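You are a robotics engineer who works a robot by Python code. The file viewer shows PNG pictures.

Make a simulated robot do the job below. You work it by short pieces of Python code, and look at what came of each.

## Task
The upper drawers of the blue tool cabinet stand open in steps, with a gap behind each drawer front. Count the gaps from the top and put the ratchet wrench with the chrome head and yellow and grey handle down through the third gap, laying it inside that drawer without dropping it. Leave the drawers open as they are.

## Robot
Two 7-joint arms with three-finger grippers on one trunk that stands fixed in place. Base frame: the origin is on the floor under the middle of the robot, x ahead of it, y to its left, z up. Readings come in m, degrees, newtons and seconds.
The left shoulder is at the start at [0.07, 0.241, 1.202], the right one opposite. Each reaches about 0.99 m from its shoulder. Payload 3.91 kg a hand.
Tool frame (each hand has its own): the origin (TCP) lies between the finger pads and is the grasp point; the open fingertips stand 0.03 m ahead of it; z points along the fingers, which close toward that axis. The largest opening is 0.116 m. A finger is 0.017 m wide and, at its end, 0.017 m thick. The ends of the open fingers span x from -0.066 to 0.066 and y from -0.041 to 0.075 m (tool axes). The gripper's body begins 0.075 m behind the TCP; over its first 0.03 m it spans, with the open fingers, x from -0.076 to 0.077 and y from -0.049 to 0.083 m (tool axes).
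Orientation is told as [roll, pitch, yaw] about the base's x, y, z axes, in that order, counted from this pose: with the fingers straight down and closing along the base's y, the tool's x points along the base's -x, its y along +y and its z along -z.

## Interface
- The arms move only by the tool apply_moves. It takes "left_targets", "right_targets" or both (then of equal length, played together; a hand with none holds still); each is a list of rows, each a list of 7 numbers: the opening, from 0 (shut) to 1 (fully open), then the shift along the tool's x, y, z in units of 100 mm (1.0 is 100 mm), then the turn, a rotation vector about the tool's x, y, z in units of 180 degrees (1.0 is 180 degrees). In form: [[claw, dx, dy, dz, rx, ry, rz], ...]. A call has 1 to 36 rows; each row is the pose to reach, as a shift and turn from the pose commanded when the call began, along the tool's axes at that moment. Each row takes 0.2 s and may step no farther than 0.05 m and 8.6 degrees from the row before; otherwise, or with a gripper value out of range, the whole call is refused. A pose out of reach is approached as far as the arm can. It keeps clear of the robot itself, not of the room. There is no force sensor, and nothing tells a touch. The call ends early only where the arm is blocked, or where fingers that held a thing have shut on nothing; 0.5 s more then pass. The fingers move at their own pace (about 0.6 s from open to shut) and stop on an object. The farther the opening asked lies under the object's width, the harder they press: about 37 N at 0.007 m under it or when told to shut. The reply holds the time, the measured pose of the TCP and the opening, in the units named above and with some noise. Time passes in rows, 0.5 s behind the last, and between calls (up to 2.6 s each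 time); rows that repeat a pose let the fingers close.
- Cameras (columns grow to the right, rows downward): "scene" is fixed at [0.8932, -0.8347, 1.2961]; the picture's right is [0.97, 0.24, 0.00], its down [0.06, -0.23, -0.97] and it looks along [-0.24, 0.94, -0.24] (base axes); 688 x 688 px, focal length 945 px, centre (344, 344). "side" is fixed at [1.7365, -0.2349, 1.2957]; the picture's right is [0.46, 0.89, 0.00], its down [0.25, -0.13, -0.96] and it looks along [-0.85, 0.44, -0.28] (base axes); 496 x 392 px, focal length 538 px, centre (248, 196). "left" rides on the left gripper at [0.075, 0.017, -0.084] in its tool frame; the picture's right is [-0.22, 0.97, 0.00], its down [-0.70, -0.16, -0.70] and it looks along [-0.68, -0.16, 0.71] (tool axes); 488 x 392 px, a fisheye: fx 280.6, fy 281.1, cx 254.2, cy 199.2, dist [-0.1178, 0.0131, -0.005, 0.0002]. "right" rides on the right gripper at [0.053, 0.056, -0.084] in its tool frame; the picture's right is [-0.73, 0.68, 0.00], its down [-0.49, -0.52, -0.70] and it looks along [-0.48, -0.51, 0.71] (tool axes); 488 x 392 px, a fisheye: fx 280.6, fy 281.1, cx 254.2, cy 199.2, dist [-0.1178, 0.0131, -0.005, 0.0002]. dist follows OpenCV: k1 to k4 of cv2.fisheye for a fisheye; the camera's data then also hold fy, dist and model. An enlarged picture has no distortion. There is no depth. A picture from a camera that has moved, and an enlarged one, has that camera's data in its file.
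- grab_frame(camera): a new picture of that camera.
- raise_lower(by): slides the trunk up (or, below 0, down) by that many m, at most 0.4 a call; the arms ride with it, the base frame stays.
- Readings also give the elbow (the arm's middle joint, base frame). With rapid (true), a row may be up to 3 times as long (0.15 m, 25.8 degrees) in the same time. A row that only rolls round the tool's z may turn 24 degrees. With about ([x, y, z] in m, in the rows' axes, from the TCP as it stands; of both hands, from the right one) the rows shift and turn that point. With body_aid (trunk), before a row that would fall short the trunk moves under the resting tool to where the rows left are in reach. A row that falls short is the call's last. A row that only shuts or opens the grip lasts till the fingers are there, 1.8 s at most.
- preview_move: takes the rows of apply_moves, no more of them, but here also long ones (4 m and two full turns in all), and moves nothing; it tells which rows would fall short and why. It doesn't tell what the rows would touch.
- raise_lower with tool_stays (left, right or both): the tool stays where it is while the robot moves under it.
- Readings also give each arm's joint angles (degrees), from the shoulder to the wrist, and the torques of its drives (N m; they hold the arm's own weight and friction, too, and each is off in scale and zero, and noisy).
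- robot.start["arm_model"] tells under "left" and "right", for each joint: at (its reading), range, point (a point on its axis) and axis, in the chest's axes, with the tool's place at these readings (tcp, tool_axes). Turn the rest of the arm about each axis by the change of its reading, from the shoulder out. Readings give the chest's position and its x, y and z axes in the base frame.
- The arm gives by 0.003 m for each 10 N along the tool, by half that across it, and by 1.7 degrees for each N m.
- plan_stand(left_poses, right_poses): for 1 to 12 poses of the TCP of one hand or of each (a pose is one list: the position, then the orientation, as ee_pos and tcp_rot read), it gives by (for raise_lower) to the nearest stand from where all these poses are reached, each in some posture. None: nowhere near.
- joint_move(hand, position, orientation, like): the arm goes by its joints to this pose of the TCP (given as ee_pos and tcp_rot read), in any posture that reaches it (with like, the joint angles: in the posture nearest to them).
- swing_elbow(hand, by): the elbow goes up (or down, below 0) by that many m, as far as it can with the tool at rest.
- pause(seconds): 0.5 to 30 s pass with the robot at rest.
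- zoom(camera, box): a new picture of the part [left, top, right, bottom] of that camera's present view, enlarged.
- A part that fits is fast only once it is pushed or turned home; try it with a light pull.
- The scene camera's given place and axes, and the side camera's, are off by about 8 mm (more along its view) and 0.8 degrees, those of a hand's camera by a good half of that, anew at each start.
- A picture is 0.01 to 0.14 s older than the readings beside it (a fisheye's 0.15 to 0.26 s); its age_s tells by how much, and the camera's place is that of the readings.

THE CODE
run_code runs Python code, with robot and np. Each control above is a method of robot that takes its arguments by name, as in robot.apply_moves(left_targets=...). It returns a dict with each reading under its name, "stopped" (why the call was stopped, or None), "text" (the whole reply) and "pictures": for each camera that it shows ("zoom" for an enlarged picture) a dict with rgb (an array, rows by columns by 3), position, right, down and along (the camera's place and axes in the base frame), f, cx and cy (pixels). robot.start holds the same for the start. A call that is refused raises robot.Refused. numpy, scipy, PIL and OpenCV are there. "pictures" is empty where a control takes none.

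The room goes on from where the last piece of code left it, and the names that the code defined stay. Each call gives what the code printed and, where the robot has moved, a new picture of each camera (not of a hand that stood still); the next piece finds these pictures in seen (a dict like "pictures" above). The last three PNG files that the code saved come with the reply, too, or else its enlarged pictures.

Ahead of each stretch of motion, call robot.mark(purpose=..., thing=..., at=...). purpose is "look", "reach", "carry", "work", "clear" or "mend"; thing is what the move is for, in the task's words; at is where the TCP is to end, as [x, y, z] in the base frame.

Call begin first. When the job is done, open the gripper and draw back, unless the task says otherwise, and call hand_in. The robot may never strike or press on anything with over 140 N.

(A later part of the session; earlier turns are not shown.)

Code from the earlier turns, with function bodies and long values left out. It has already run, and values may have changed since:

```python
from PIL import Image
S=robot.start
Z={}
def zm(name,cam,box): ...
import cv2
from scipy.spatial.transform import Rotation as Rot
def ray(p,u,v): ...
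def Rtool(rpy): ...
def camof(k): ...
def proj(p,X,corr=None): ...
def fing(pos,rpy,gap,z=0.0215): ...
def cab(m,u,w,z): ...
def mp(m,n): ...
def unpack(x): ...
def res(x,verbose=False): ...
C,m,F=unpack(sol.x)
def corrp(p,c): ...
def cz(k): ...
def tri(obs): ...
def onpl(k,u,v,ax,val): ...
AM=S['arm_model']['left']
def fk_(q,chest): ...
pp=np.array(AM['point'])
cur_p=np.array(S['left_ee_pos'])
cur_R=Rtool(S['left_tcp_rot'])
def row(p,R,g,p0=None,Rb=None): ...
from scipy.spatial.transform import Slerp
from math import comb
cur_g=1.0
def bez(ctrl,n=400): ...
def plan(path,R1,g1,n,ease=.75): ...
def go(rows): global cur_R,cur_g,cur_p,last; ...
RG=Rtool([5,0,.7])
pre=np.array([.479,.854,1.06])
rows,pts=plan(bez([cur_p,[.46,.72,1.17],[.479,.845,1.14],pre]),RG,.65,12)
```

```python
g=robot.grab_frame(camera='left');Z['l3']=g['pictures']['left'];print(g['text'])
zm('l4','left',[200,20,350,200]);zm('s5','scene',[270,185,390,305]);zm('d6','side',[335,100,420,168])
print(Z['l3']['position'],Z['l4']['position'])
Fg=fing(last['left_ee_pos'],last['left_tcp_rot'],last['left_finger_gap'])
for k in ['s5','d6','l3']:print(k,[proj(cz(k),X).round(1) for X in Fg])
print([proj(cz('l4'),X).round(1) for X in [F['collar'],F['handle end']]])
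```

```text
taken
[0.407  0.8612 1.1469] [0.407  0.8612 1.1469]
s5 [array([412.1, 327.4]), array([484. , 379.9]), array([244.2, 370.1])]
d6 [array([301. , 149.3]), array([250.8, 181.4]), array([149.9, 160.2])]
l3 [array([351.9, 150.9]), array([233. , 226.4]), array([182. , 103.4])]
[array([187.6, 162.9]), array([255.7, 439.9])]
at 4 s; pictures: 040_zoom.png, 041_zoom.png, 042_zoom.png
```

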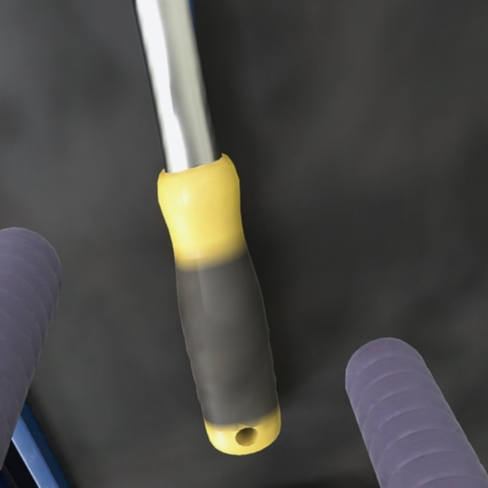

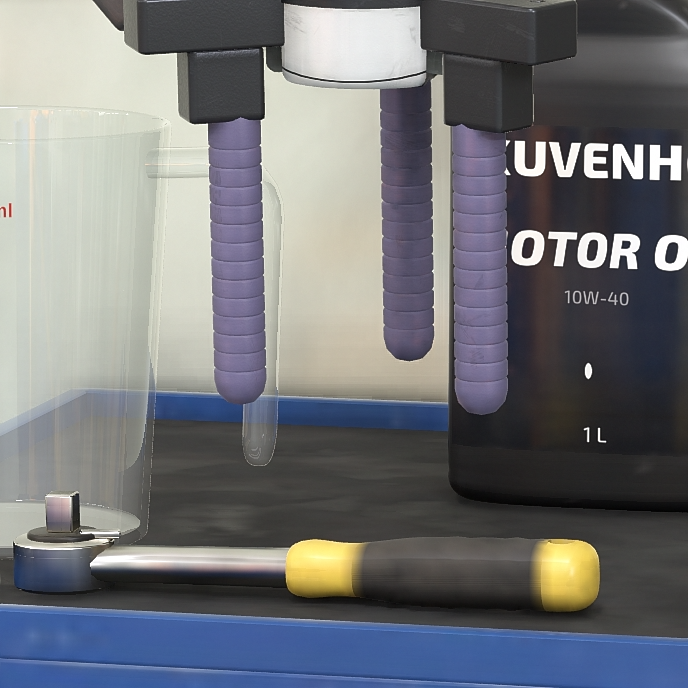

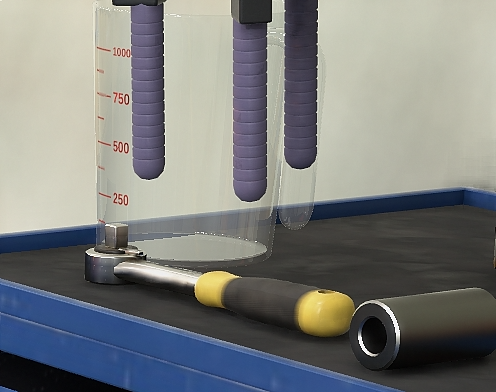

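```python
T=[tri([('s5',409,335),('d6',300,153)]),tri([('s5',481,387.5),('d6',250,185)]),tri([('s5',240,378),('d6',149,163.5)])]
for t,f in zip(T,Fg):print(t,f.round(4))
print('TCP seen',np.mean([t[0] for t in T],0)-cur_R[:,2]*.0215)
print('hole',tri([('s5',559,543),('d6',325,292)]),tri([('s5',559,543),('d6',325,292),('l4',247,437)]))
print('collar',tri([('s5',288,568),('d6',201,288)]),tri([('s5',288,568),('d6',201,288),('l4',192,164)]))
print('band',tri([('s5',535,575),('d6',311,312)]),tri([('s5',535,575),('d6',311,312),('l4',241,408)]))
for a,b in [((135,5),(190,0)),((158,190),(239,180)),((172,245),(243,235)),((179,305),(262,295)),((190,365),(271,350)),((205,425),(281,415))]:
    A=onpl('l4',*a,2,.97);B=onpl('l4',*b,2,.97);print((A+B)/2,np.linalg.norm(A-B).round(4))
for u,v0,v1 in [(315,540,597),(355,542,597),(400,539,602),(450,537,608),(500,539,609),(560,539,612)]:print(onpl('s5',u,v0,1,.869),onpl('s5',u,v1,1,.869))
```

```text
(array([0.4792, 0.8997, 1.0436]), array([0.0003, 0.0003])) [0.4805 0.899  1.0461]
(array([0.5194, 0.8316, 1.0375]), array([0.0003, 0.0003])) [0.5207 0.8309 1.0399]
(array([0.4395, 0.8313, 1.0376]), array([0.0003, 0.0003])) [0.4413 0.8303 1.04  ]
TCP seen [0.47938956 0.85232629 1.06098485]
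hole (array([0.5372, 0.8705, 0.9813]), array([0.0005, 0.0005])) (array([0.5386, 0.8685, 0.982 ]), array([0.0012, 0.0006, 0.0008]))
collar (array([0.4462, 0.8661, 0.9688]), array([0.0001, 0.0001])) (array([0.4468, 0.8668, 0.9689]), array([0.0008, 0.001 , 0.0017]))
band (array([0.5296, 0.869 , 0.9701]), array([0.0001, 0.0001])) (array([0.5314, 0.8679, 0.971 ]), array([0.0017, 0.0006, 0.0022]))
[0.41255 0.86805 0.97   ] 0.0133
[0.45365 0.8685  0.97   ] 0.0236
[0.46945 0.86805 0.97   ] 0.022
[0.4896  0.86865 0.97   ] 0.0277
[0.5118 0.8683 0.97  ] 0.0294
[0.54065 0.86865 0.97   ] 0.0301
[0.4547 0.869  0.9782] [0.4547 0.869  0.959 ]
[0.4684 0.869  0.9782] [0.4685 0.869  0.9597]
[0.4838 0.869  0.9799] [0.4839 0.869  0.9587]
[0.5008 0.869  0.9814] [0.5009 0.869  0.9575]
[0.5177 0.869  0.9815] [0.5179 0.869  0.958 ]
[0.5379 0.869  0.9824] [0.5381 0.869  0.958 ]
at 4 s; pictures: none, as the robot has not moved
```

```python
RG=Rtool([3,0,-1.7])
tg=np.array([.4787,.861,.989])
rows,pts=plan(bez([cur_p,[.4787,.860,1.03],tg]),RG,.62,6)
print(robot.preview_move(left_targets=rows)['text'])
r=go(rows)
zm('s6','scene',[270,205,390,325]);zm('d7','side',[335,105,420,173])
```

```text
every row is in reach
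stopped None cmd [0.4787 0.861  0.989 ]
t 5.3
left_ee_pos [0.4814, 0.8586, 0.9912]
left_tcp_rot [3.2, 0.1, -1.5]
left_finger_gap 0.0722
left_joint angles [125.1, 44.8, -40.5, 45.1, 34.6, -79.4, -39.5]
left_joint torques [20.49, -14.19, -2.98, -11.26, 0.0, 0.18, 0.17]
left_elbow [0.2867, 0.5189, 1.3249]
chest position [0.0044, 0.0029, 1.2005]
at 5 s; pictures: scene, left, side, 045_zoom.png, 046_zoom.png
```

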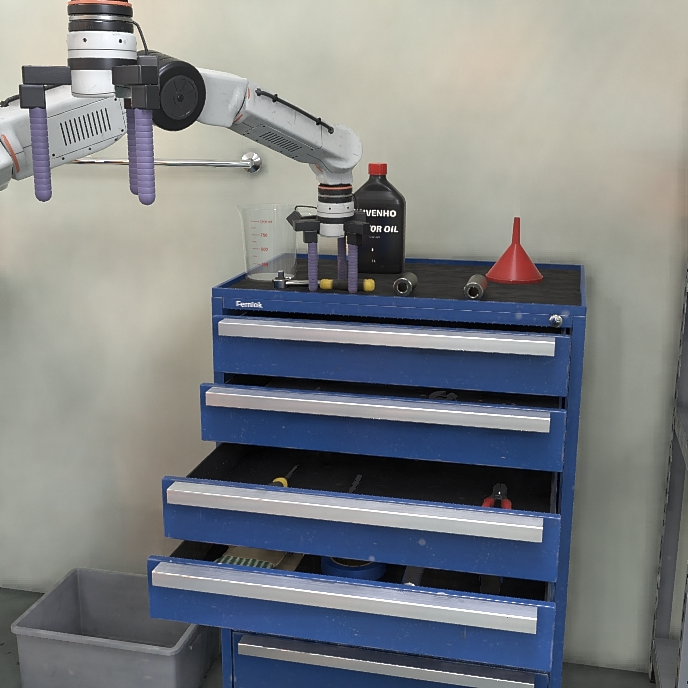

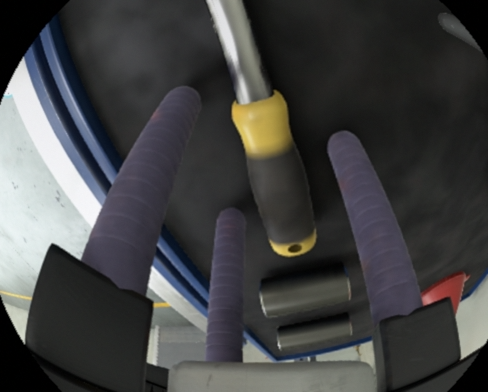

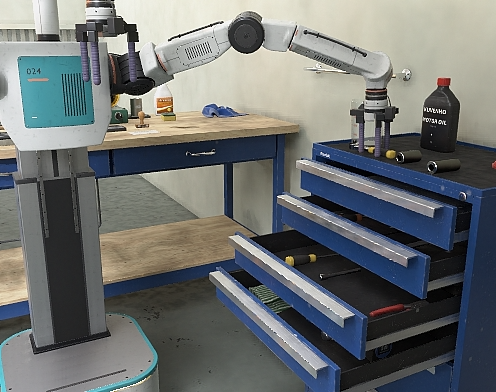

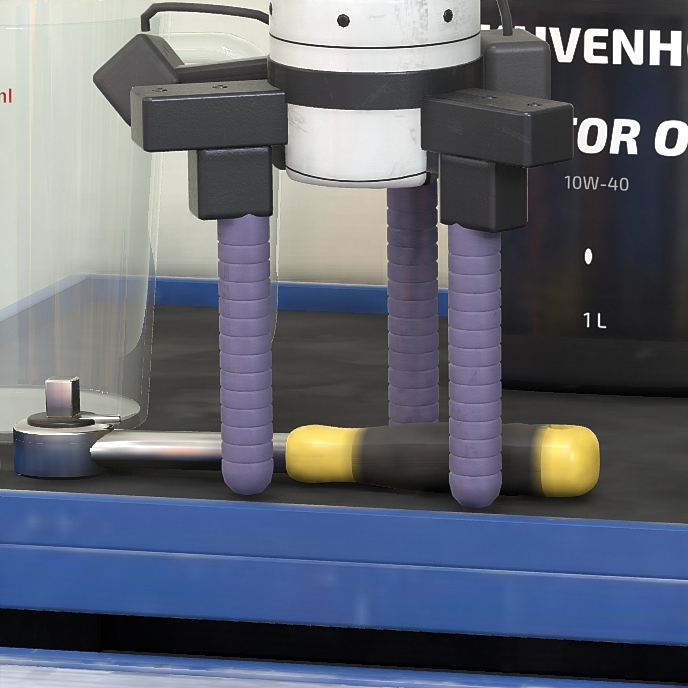

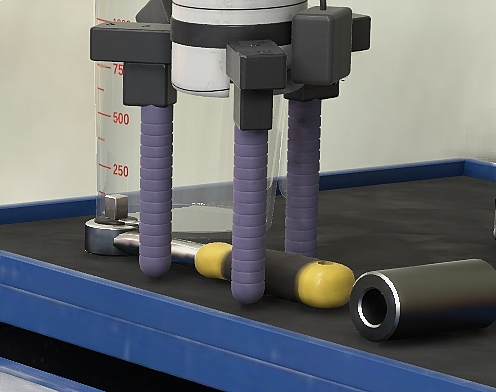

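```python
print(tri([('s6',475,481),('d7',248,288)]),tri([('s6',247,469),('d7',154,262)]))
r=go([[.45,0,0,0,0,0,0],[.33,0,0,0,0,0,0],[0.15,0,0,0,0,0,0]])
zm('s7','scene',[270,205,390,325]);zm('d8','side',[335,105,420,173])
```

```text
(array([0.5163, 0.8387, 0.9681]), array([0.0001, 0.0001])) (array([0.4393, 0.8397, 0.9682]), array([0.0001, 0.0001]))
stopped None cmd [0.4787 0.861  0.989 ]
t 6.6
left_ee_pos [0.4811, 0.8604, 0.9943]
left_tcp_rot [3.0, 0.2, -1.7]
left_finger_gap 0.0392
left_joint angles [124.6, 45.1, -40.0, 44.1, 34.8, -80.3, -39.2]
left_joint torques [18.01, -13.93, -2.57, -11.04, 0.01, 0.0, 0.19]
left_elbow [0.2874, 0.5196, 1.3234]
chest position [0.0042, 0.0027, 1.2005]
at 7 s; pictures: scene, left, side, 049_zoom.png, 050_zoom.png
```

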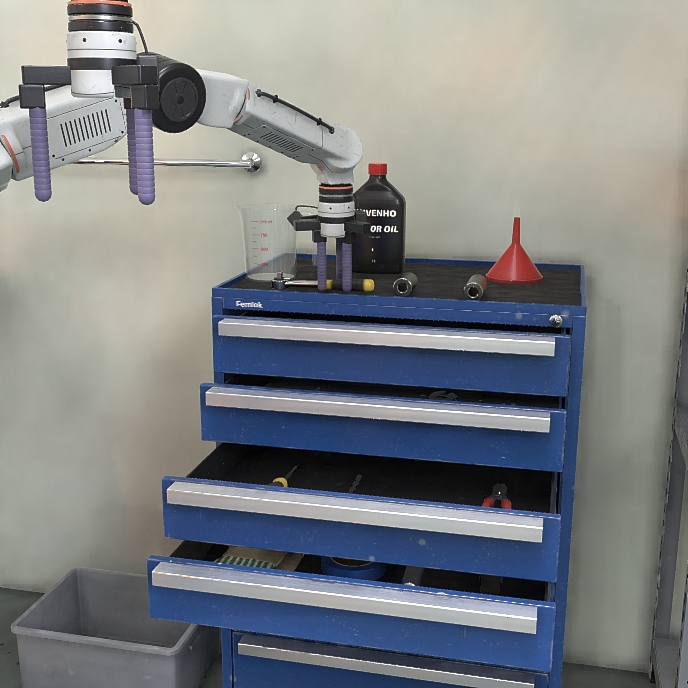

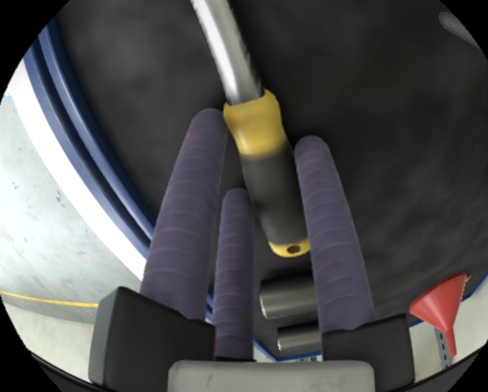

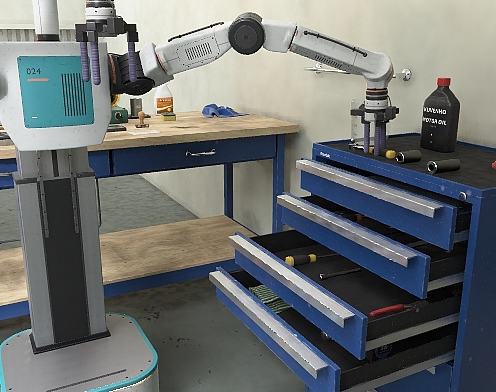

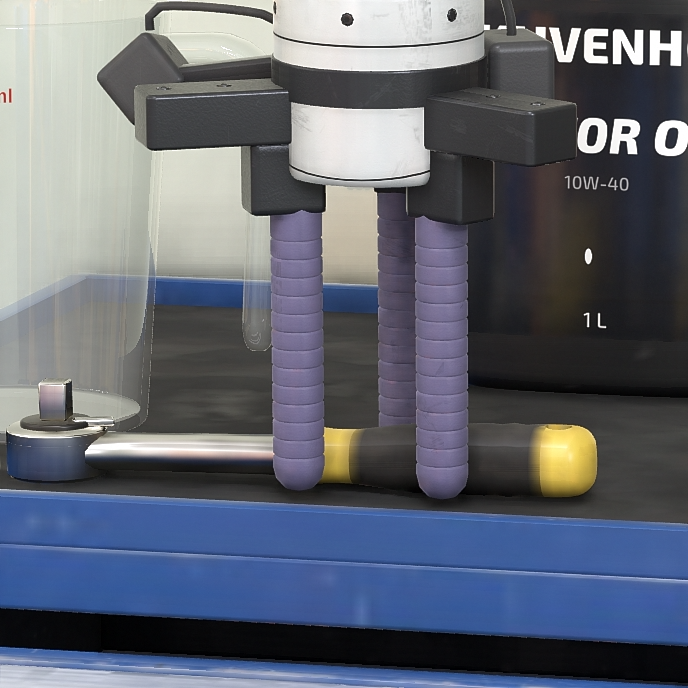

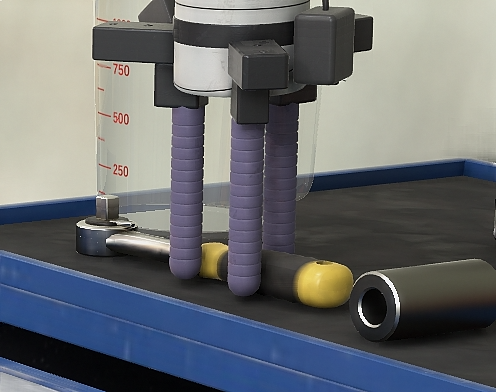

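```python
print(tri([('s7',442,473),('d8',245,280)]),tri([('s7',298,465),('d8',185,264)]))
print('drive',tri([('s7',55,382),('d8',108,196)]),'hole',tri([('s7',557,428),('d8',323,263)]))
Z['l5']=seen['left']
robot.mark(purpose='carry',thing='ratchet wrench',at=[.56,.538,.654])
rows,pts=plan(bez([cur_p,[.4787,.860,1.01],[.479,.853,1.025]]),RG,.15,4)
r=go(rows)
zm('s8','scene',[270,205,390,325]);zm('d9','side',[335,105,420,173])
```

```text
(array([0.5031, 0.8479, 0.9687]), array([0.0004, 0.0004])) (array([0.4543, 0.8484, 0.9688]), array([0.0002, 0.0002]))
drive (array([0.3659, 0.865 , 0.9902]), array([0.0007, 0.0007])) hole (array([0.5367, 0.8696, 0.9815]), array([0.0005, 0.0005]))
stopped None cmd [0.479 0.853 1.025]
t 7.7
left_ee_pos [0.4789, 0.8523, 1.0291]
left_tcp_rot [3.0, 0.0, -1.8]
left_finger_gap 0.0392
left_joint angles [130.3, 43.0, -42.6, 47.3, 33.8, -81.8, -38.3]
left_joint torques [20.26, -17.92, -2.45, -11.91, -0.19, 0.11, 0.15]
left_elbow [0.2778, 0.5086, 1.3477]
chest position [0.0045, 0.003, 1.2005]
at 8 s; pictures: scene, left, side, 053_zoom.png, 054_zoom.png
```

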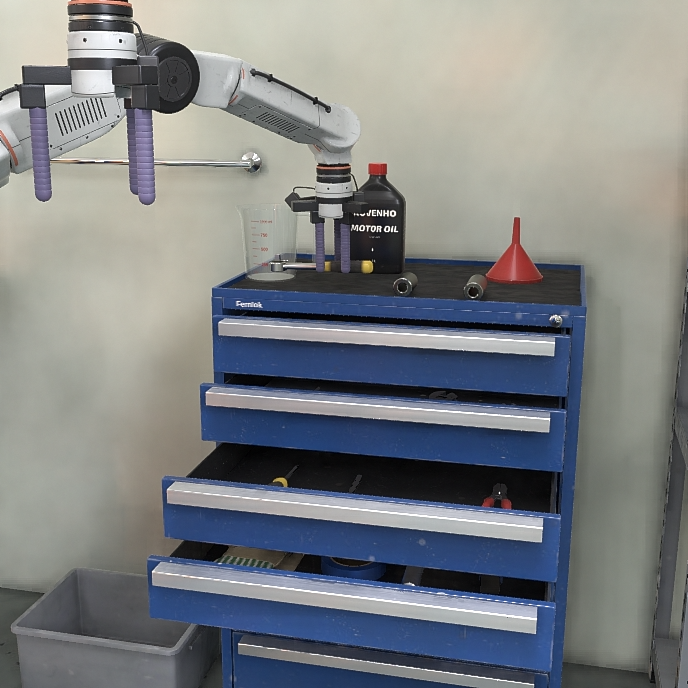

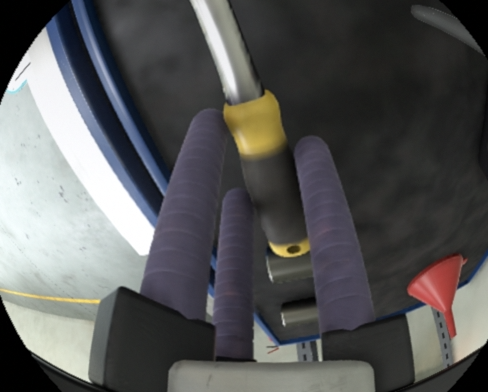

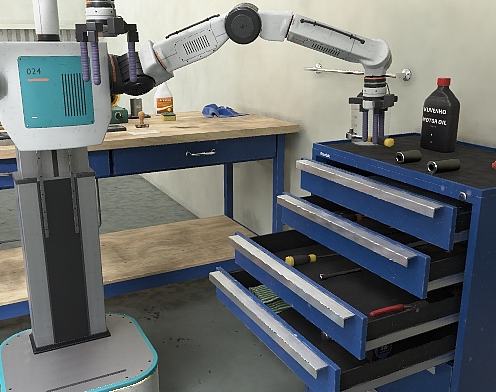

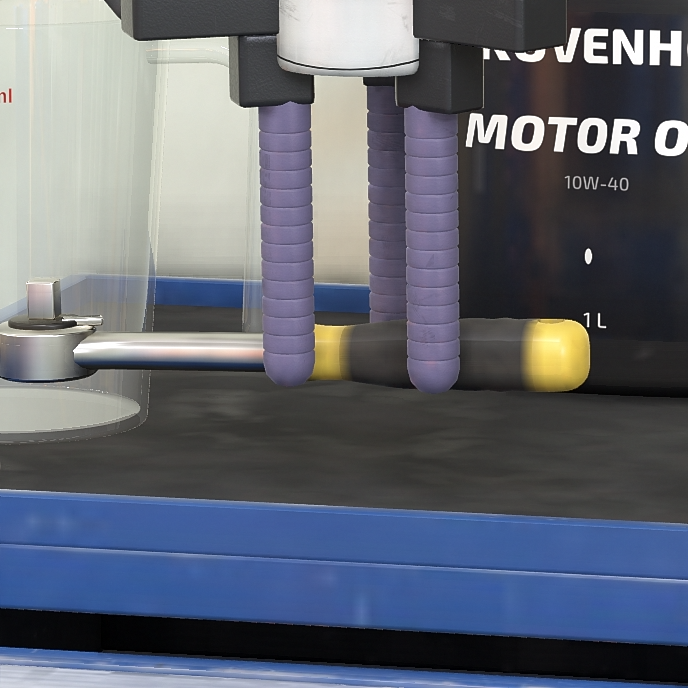

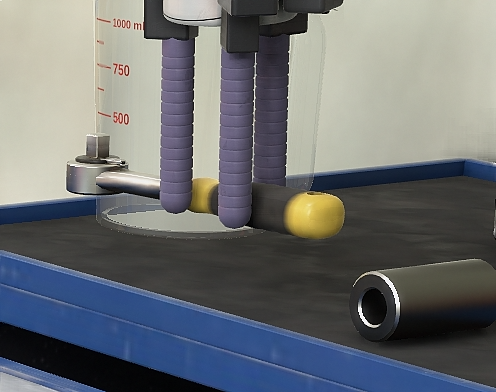

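```python
RP=Rtool([3,0,-3])
path=bez([cur_p,[.485,.72,1.10],[.56,.520,1.09],[.56,.526,.78]])
rows,pts=plan(path,RP,.15,18)
for oy,oz in [(.78,.968),(.686,.929),(.616,.82)]:
    print([np.min(np.hypot(np.maximum(oy-(path[:,1]+dy),0),np.maximum(path[:,2]+dz-oz,0))).round(3) for dy,dz in [(.038,-.033),(.08,.075)]])
pv=robot.preview_move(left_targets=rows+[row([.56,.526,.69],RP,.15),row([.56,.54,.652],RP,.15)]);print(pv['text'],np.linalg.norm(np.diff(pts,axis=0),axis=1).max())
if 'every row' in pv['text']:
    r=go(rows)
    zm('s9','scene',[290,310,490,510]);zm('d10','side',[270,170,440,305])
```

```text
[np.float64(0.024), np.float64(0.132)]
[np.float64(0.063), np.float64(0.077)]
[np.float64(0.049), np.float64(0.036)]
every row is in reach 0.042442861982559914
stopped None cmd [0.56  0.526 0.78 ]
t 12.6
left_ee_pos [0.5597, 0.5253, 0.7817]
left_tcp_rot [3.1, 0.0, -3.1]
left_finger_gap 0.0392
left_joint angles [115.7, 14.1, -24.6, 88.8, 37.3, -33.1, -43.3]
left_joint torques [25.93, -3.95, -3.98, -6.59, 0.03, 0.0, 0.17]
left_elbow [0.4055, 0.3443, 1.3291]
chest position [0.006, 0.0016, 1.2028]
at 13 s; pictures: scene, left, side, 058_zoom.png, 059_zoom.png
```

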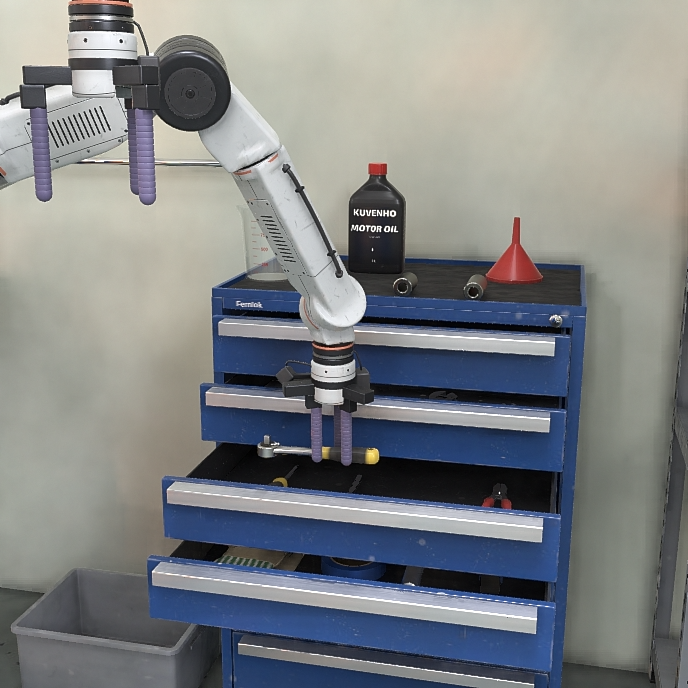

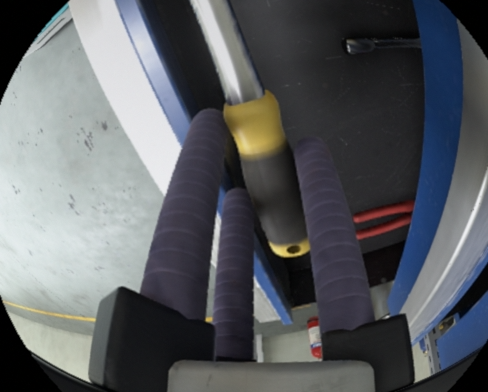

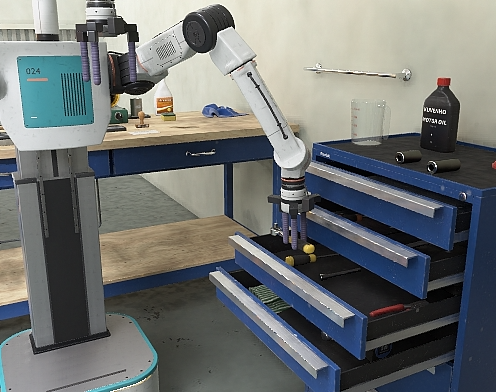

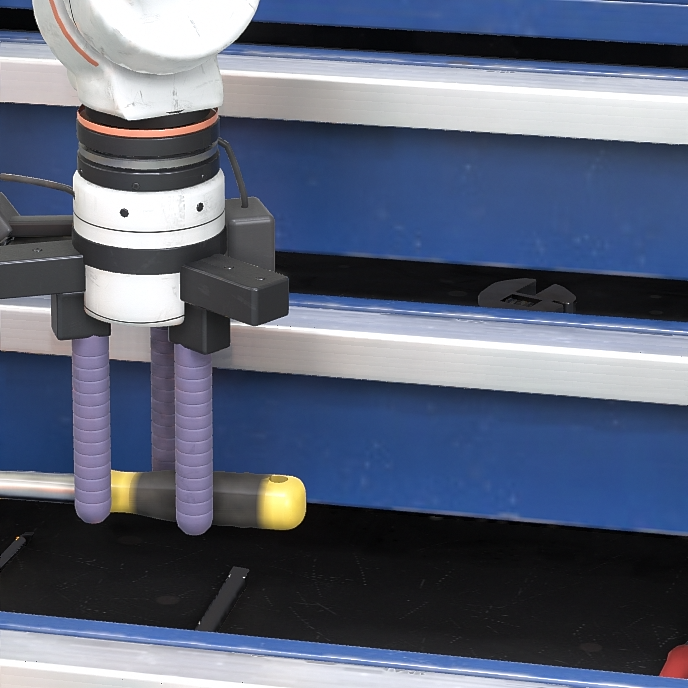

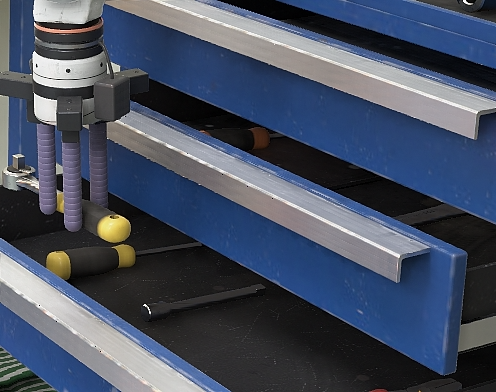

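```python
g=robot.grab_frame(camera='left');Z['l6']=g['pictures']['left']
print('fingers',tri([('s9',194.5,517),('d10',73.5,223)]),tri([('s9',93,506),('d10',48,206)]))
Fg=fing(cur_p,[3,0,-3],.0392);print(np.round(Fg,4))
print('hole',tri([('s9',280,479),('d10',114,217)]))
print('ext end',tri([('l6',346,45),('d10',146,312)]),'ext tip',tri([('s9',241,571),('d10',263,288)]))
zm('d11','side',[270,175,353,241]);zm('d12','side',[280,235,370,306])
def overlay(k,lines,sc,name,gam=.6):
    im=(255*(Z[k]['rgb']/255.)**gam).astype(np.uint8);im=cv2.resize(im,None,fx=sc,fy=sc,interpolation=cv2.INTER_CUBIC);p=cz(k)
    for a,b,col in lines:
        for t in np.linspace(0,1,70):
            u=proj(p,np.array(a)*(1-t)+np.array(b)*t)*sc
            if np.all(np.abs(u)<5000):cv2.circle(im,(int(u[0]),int(u[1])),2,col,-1)
    Image.fromarray(im).save(name)
L=[(mp(m,'h2TL'),mp(m,'h2TR'),(255,0,0)),(mp(m,'h2BL'),mp(m,'h2BR'),(255,0,0)),(mp(m,'d2BL'),mp(m,'d2BR'),(255,255,0)),(mp(m,'d3TL'),mp(m,'d3TR'),(0,255,0)),(mp(m,'d3TL')+[0,.012,0],mp(m,'d3TR')+[0,.012,0],(0,255,0)),(mp(m,'h3TL'),mp(m,'h3TR'),(255,0,255)),(mp(m,'d3TL')+[0,.014,-.09],mp(m,'d3TR')+[0,.014,-.09],(0,255,255))]
overlay('l6',L,2.4,'ov1.png');overlay('d11',[],2,'ov2.png');overlay('d12',[],2,'ov3.png',.5)
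```

```text
fingers (array([0.5827, 0.5108, 0.7579]), array([0.0002, 0.0002])) (array([0.5341, 0.5127, 0.7581]), array([0.0003, 0.0003]))
[[0.5615 0.5551 0.76  ]
 [0.5836 0.5118 0.7578]
 [0.535  0.5144 0.7578]]
hole (array([0.618, 0.532, 0.772]), array([0.0003, 0.0003]))
ext end (array([0.5478, 0.6215, 0.6294]), array([0.001, 0.001])) ext tip (array([0.5479, 0.7717, 0.6252]), array([0., 0.]))
at 13 s; pictures: ov1.png, ov2.png, ov3.png
```

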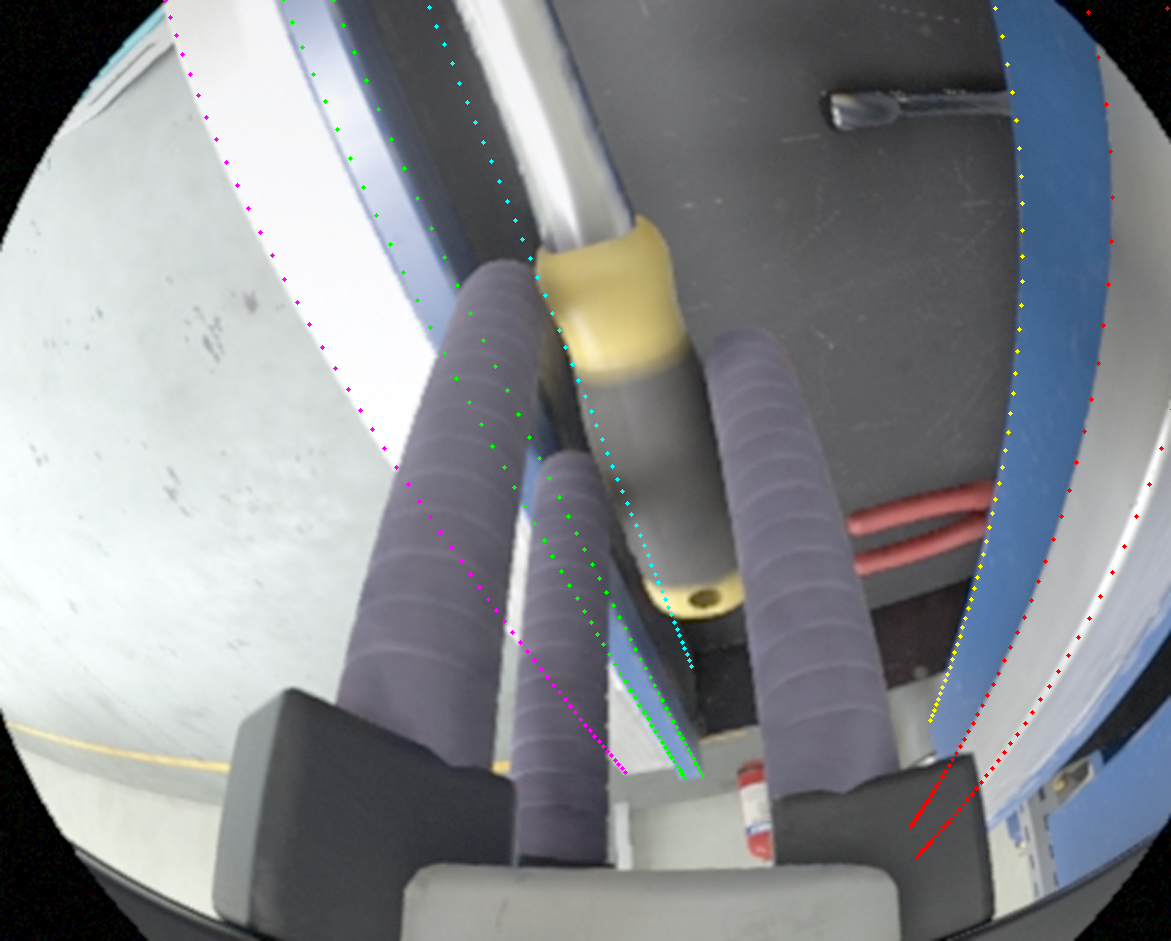

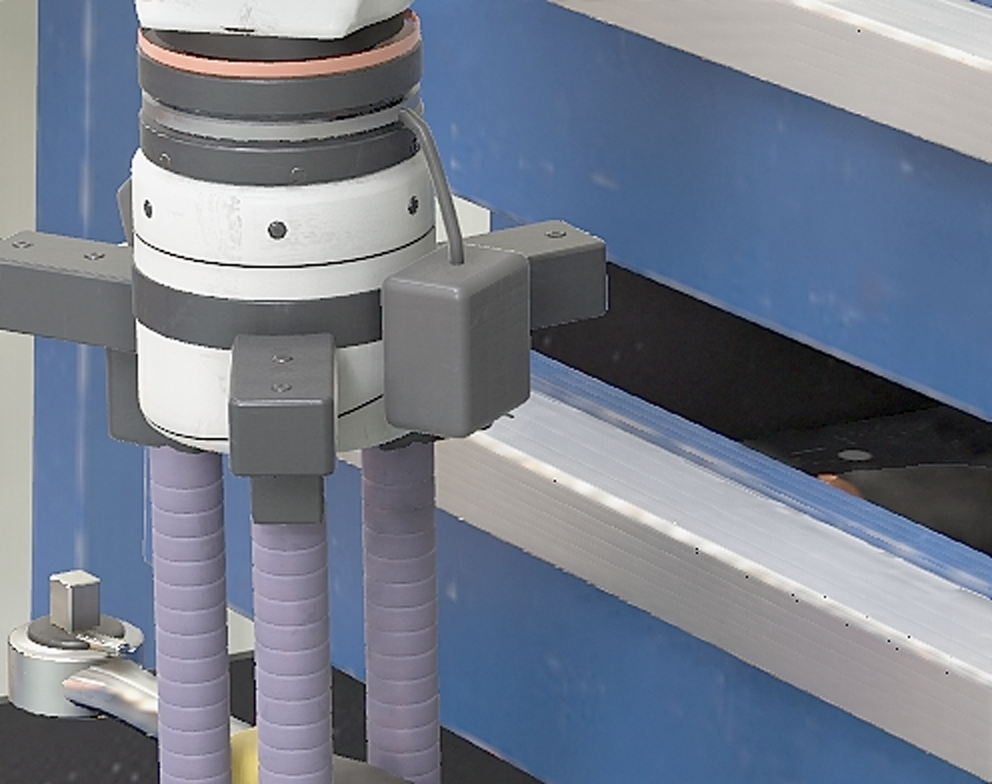

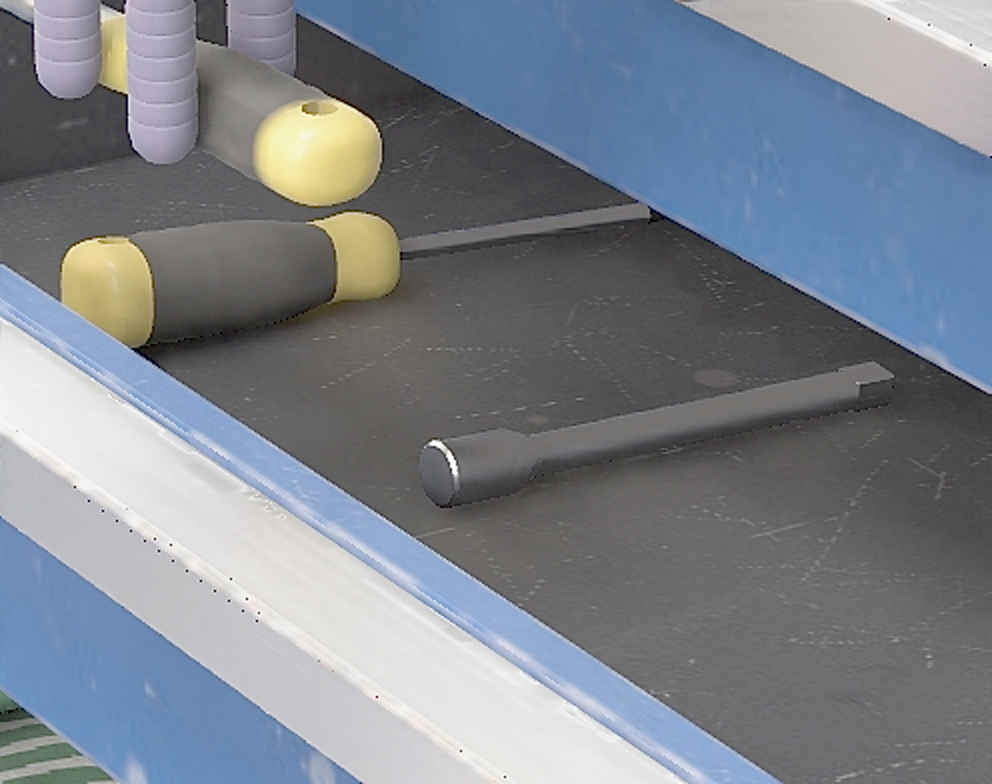

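```python
print('stain',tri([('s9',170,600),('d12',358,188.5)]),tri([('s2',552,329),('d12',358,188.5)]))
print('ext top/bot',onpl('d12',218,219,0,.5478),onpl('d12',222,253,0,.5478))
print('rail end',onpl('d11',304,121,0,.573),onpl('d11',304,155,0,.573))
print('block bottom',onpl('d11',145,261,0,.594),onpl('s9',207,353,1,.492))
print('head',onpl('d11',37,324,0,.447),onpl('d11',37,288,0,.448))
# outline points in the tool frame
def clear(p,R,r):
    rail=[p+R@np.array([sx*.012,.083,z]) for sx in(-1,1) for z in(-.075,-.087,-.099)]
    a=min(np.hypot(max(.6158-q[1],0),max(q[2]-.8175,.794-q[2],0)) for q in rail)
    pf=[p+R@np.array([sx*r*.866,-r/2-.0085,z]) for sx in(-1,1) for z in np.linspace(.028,-.06,15)]+[p+R@np.array([sx*r*.866,-r/2-.016,-.06]) for sx in(-1,1)]+[p+R@np.array([sx*.066,-.049,-.077]) for sx in(-1,1)]
    b=min(np.hypot(max(q[1]-.491,0),max(q[2]-.712,0)) for q in pf)
    return round(a,4),round(b,4)
path=np.vstack([bez([cur_p,[.56,.5265,.70]],100),bez([[.56,.5265,.70],[.56,.5265,.68],[.56,.538,.675],[.56,.538,.658]],100)[1:]])
rows,pts=plan(path,RP,.15,11)
for p in pts:print(p.round(4),clear(p+[0,-.001,0],RP,.028))
print(clear(np.array([.56,.537,.653]),RP,.037))
print(robot.preview_move(left_targets=rows)['text'])
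```

```text
stain (array([0.516 , 0.7387, 0.619 ]), array([0.0006, 0.0006])) (array([0.5141, 0.7403, 0.6182]), array([0.0004, 0.0004]))
ext top/bot [0.5478 0.6212 0.6387] [0.5478 0.6246 0.6183]
rail end [0.573  0.5977 0.8892] [0.573  0.5984 0.8728]
block bottom [0.594  0.4992 0.8429] [0.5924 0.492  0.8432]
head [0.447  0.5311 0.7618] [0.448  0.5303 0.7811]
[0.56   0.526  0.7753] (np.float64(0.0387), np.float64(0.0361))
[0.56   0.5261 0.767 ] (np.float64(0.0308), np.float64(0.0284))
[0.56   0.5262 0.7555] (np.float64(0.0205), np.float64(0.0187))
[0.56   0.5262 0.7415] (np.float64(0.0116), np.float64(0.012))
[0.56   0.5263 0.726 ] (np.float64(0.011), np.float64(0.0114))
[0.56   0.5264 0.71  ] (np.float64(0.0115), np.float64(0.0106))
[0.56   0.5268 0.6945] (np.float64(0.0118), np.float64(0.0103))
[0.56   0.5307 0.6811] (np.float64(0.0125), np.float64(0.0135))
[0.56   0.5355 0.6707] (np.float64(0.0203), np.float64(0.0177))
[0.56   0.5377 0.6627] (np.float64(0.0281), np.float64(0.0145))
[0.56  0.538 0.658] (np.float64(0.0328), np.float64(0.0125))
(np.float64(0.0378), np.float64(0.0068))
every row is in reach
at 13 s; pictures: scene, side
```

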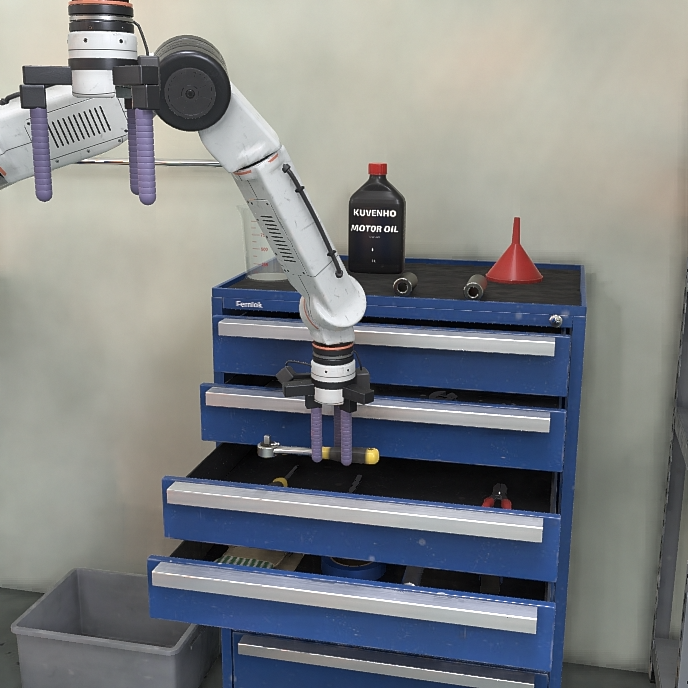

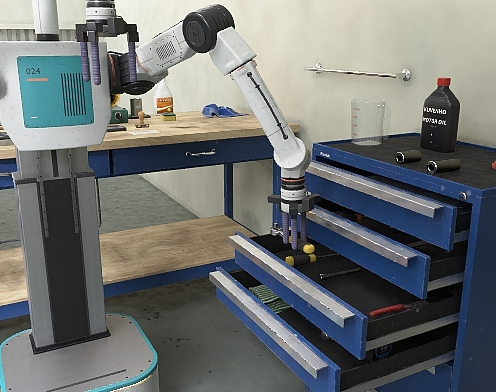

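```python
robot.mark(purpose='carry',thing='ratchet wrench',at=[.56,.535,.651])
path=bez([cur_p,[.56,.529,.73],[.56,.5345,.68],[.56,.535,.655]])
rows,pts=plan(path,RP,.15,10,ease=.8)
rows+=[row([.56,.535,.6528],RP,.15),row([.56,.535,.651],RP,.15)]
print(pts.round(4))
r=go(rows)
zm('s10','scene',[250,400,430,580]);zm('d13','side',[255,205,365,292])
```

```text
[[0.56   0.5263 0.775 ]
 [0.56   0.5269 0.7654]
 [0.56   0.5279 0.7519]
 [0.56   0.5292 0.7354]
 [0.56   0.5307 0.7175]
 [0.56   0.5321 0.6996]
 [0.56   0.5334 0.6831]
 [0.56   0.5344 0.6696]
 [0.56   0.5349 0.66  ]
 [0.56   0.535  0.655 ]]
stopped None cmd [0.56  0.535 0.651]
t 15.3
left_ee_pos [0.5605, 0.5318, 0.6549]
left_tcp_rot [3.1, 0.0, -3.1]
left_finger_gap 0.0392
left_joint angles [97.8, 19.2, -17.2, 74.6, 36.4, -28.2, -44.0]
left_joint torques [26.87, -1.2, -3.86, -5.57, -0.01, 0.12, 0.19]
left_elbow [0.4215, 0.3724, 1.219]
chest position [0.0063, 0.0019, 1.2028]
at 15 s; pictures: scene, left, side, 067_zoom.png, 068_zoom.png
```

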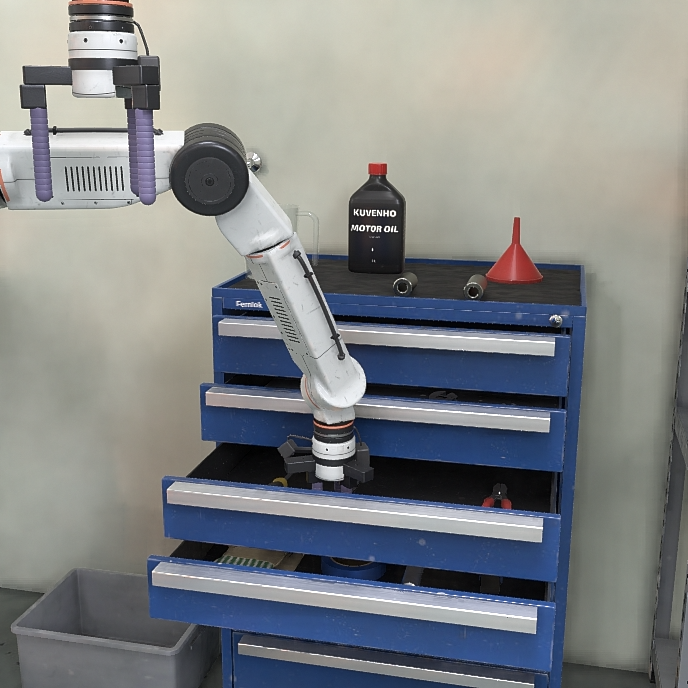

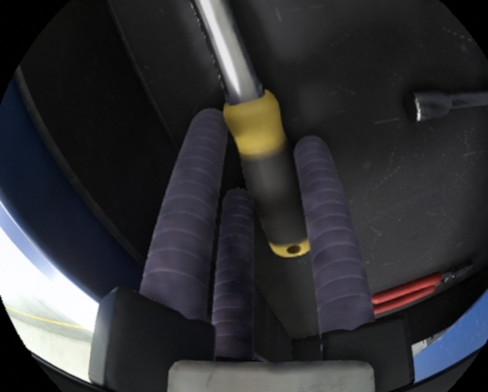

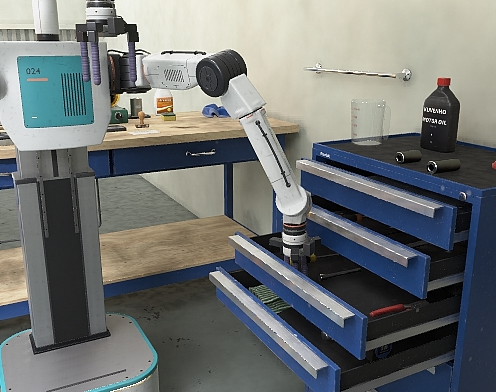

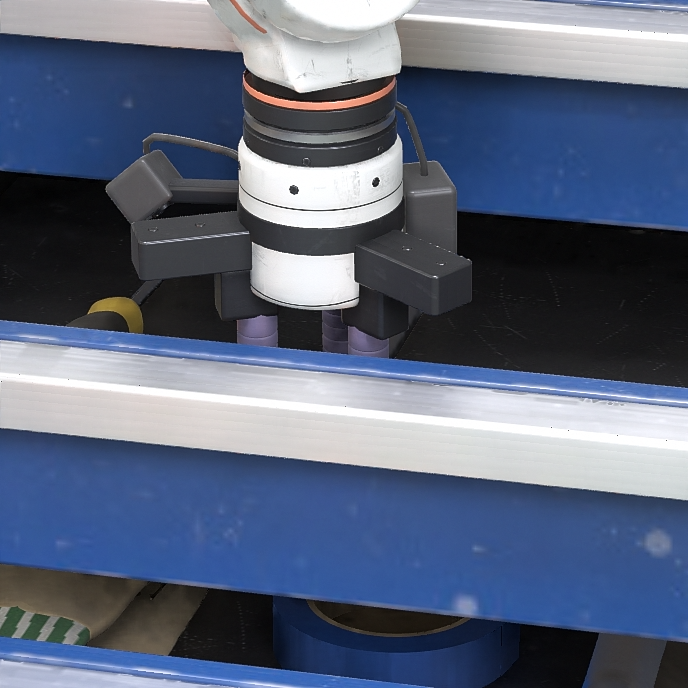

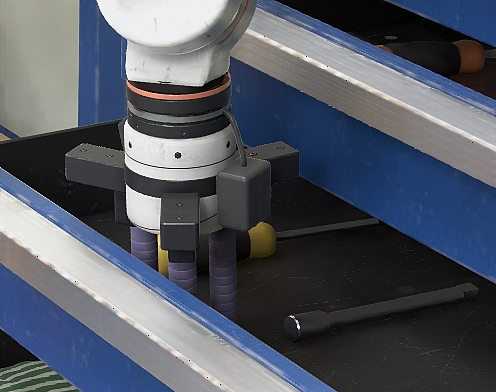

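```python
acc=[];pos=[]
for i in range(6):
    g=robot.grab_frame(camera='left')['pictures']['left'];acc.append(g['rgb'].astype(float));pos.append(g['position'])
Z['l7']=dict(g);Z['l7']['rgb']=np.mean(acc,0).astype(np.uint8);print(np.array(pos))
print('screw now',tri([('s10',376,182),('d13',178,155)]),'before',tri([('s9',200,207),('d11',138,115)]))
def projv(p,X):
    Rc=np.array([p['right'],p['down'],p['along']],float);c=(X-np.array(p['position']))@Rc.T
    r=np.hypot(c[...,0],c[...,1]);th=np.arctan2(r,c[...,2]);k=p['dist'];td=th*(1+k[0]*th**2+k[1]*th**4+k[2]*th**6+k[3]*th**8)
    return (p['cx']+p['f']*td*c[...,0]/r).astype(np.float32),(p['cy']+p['fy']*td*c[...,1]/r).astype(np.float32)
def ortho(k,z,xr=(.49,.70),yr=(.48,.68),s=.0004):
    xs,ys=np.meshgrid(np.arange(*xr,s),np.arange(*yr,s),indexing='ij');u,v=projv(cz(k),np.dstack([xs,ys,np.full_like(xs,z)]))
    return cv2.remap(Z[k]['rgb'],u-.5,v-.5,cv2.INTER_CUBIC)
a=ortho('l6',.6195);b=ortho('l7',.6195)
Image.fromarray(np.clip(np.hstack([a,b]).astype(float)*3-40,0,255).astype(np.uint8)).save('o1.png')
Image.fromarray(cv2.resize(np.hstack([Z[k]['rgb'][0:270,180:330] for k in['l5','l6','l7']]),None,fx=2.6,fy=2.6,interpolation=cv2.INTER_CUBIC)).save('o2.png')
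print('ext end',tri([('l6',346,45),('l7',415,107)]),tri([('d13',291,327),('l7',415,107)]))
```

```text
[[0.4866 0.5496 0.7401]
 [0.4866 0.5496 0.7401]
 [0.4866 0.5496 0.7401]
 [0.4866 0.5496 0.7401]
 [0.4866 0.5496 0.7401]
 [0.4866 0.5496 0.7401]]
screw now (array([0.5865, 0.5064, 0.7811]), array([0.0004, 0.0004])) before (array([0.5874, 0.4981, 0.9088]), array([0.0002, 0.0002]))
ext end (array([0.5458, 0.6183, 0.6356]), array([0.0002, 0.0002])) (array([0.5489, 0.6211, 0.6302]), array([0.0004, 0.0004]))
at 15 s; pictures: o1.png, o2.png
```

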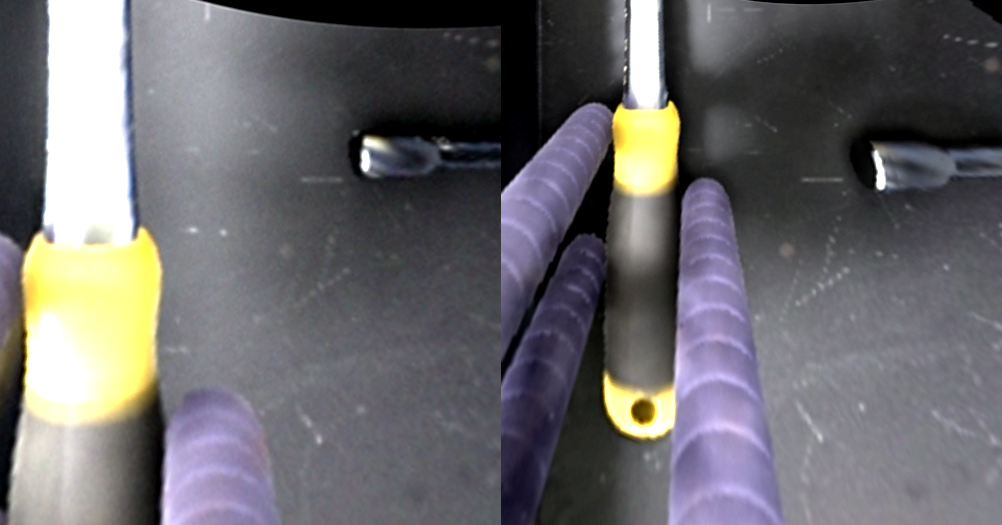

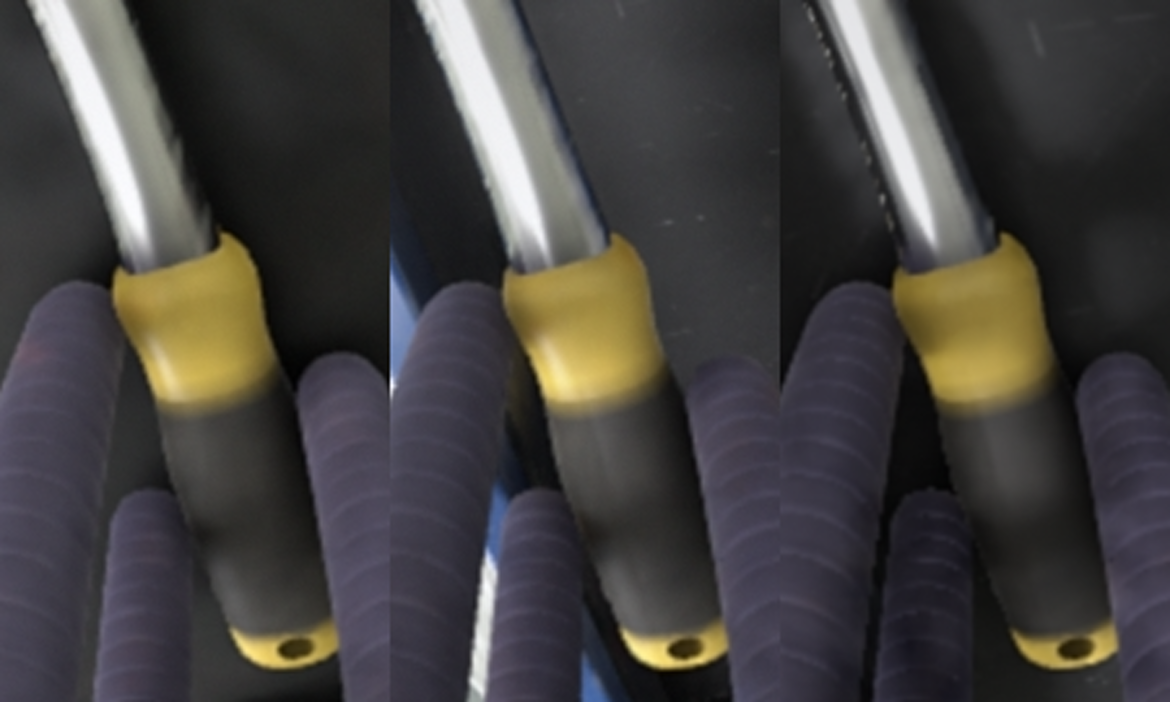

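```python
print(Z['l5']['position'])
q=[.56,.535,.6495]
r=go([row(q,RP,.15)])
robot.mark(purpose='clear',thing='ratchet wrench',at=[.54,.50,.90])
r=go([row(q,RP,.33),row(q,RP,.40),row(q,RP,.48)])
zm('s11','scene',[250,400,430,580]);zm('d14','side',[255,205,365,292])
```

```text
[0.408  0.8759 1.0793]
stopped None cmd [0.56   0.535  0.6495]
t 15.8
left_ee_pos [0.56, 0.5332, 0.6536]
left_tcp_rot [3.1, 0.3, -3.2]
left_finger_gap 0.0392
left_joint angles [97.4, 19.2, -17.2, 74.1, 36.4, -28.5, -43.8]
left_joint torques [26.58, -1.72, -3.91, -6.07, -0.08, -0.09, 0.17]
left_elbow [0.4181, 0.3702, 1.2138]
chest position [0.006, 0.0017, 1.2029]
stopped None cmd [0.56   0.535  0.6495]
t 16.9
left_ee_pos [0.5589, 0.5335, 0.6524]
left_tcp_rot [3.1, -0.1, -3.2]
left_finger_gap 0.0561
left_joint angles [97.5, 19.2, -17.3, 74.5, 37.4, -27.9, -45.0]
left_joint torques [26.23, -0.99, -4.38, -5.9, 0.09, 0.12, 0.17]
left_elbow [0.4181, 0.3702, 1.2138]
chest position [0.0057, 0.0018, 1.2018]
at 17 s; pictures: scene, left, side, 078_zoom.png, 079_zoom.png
```

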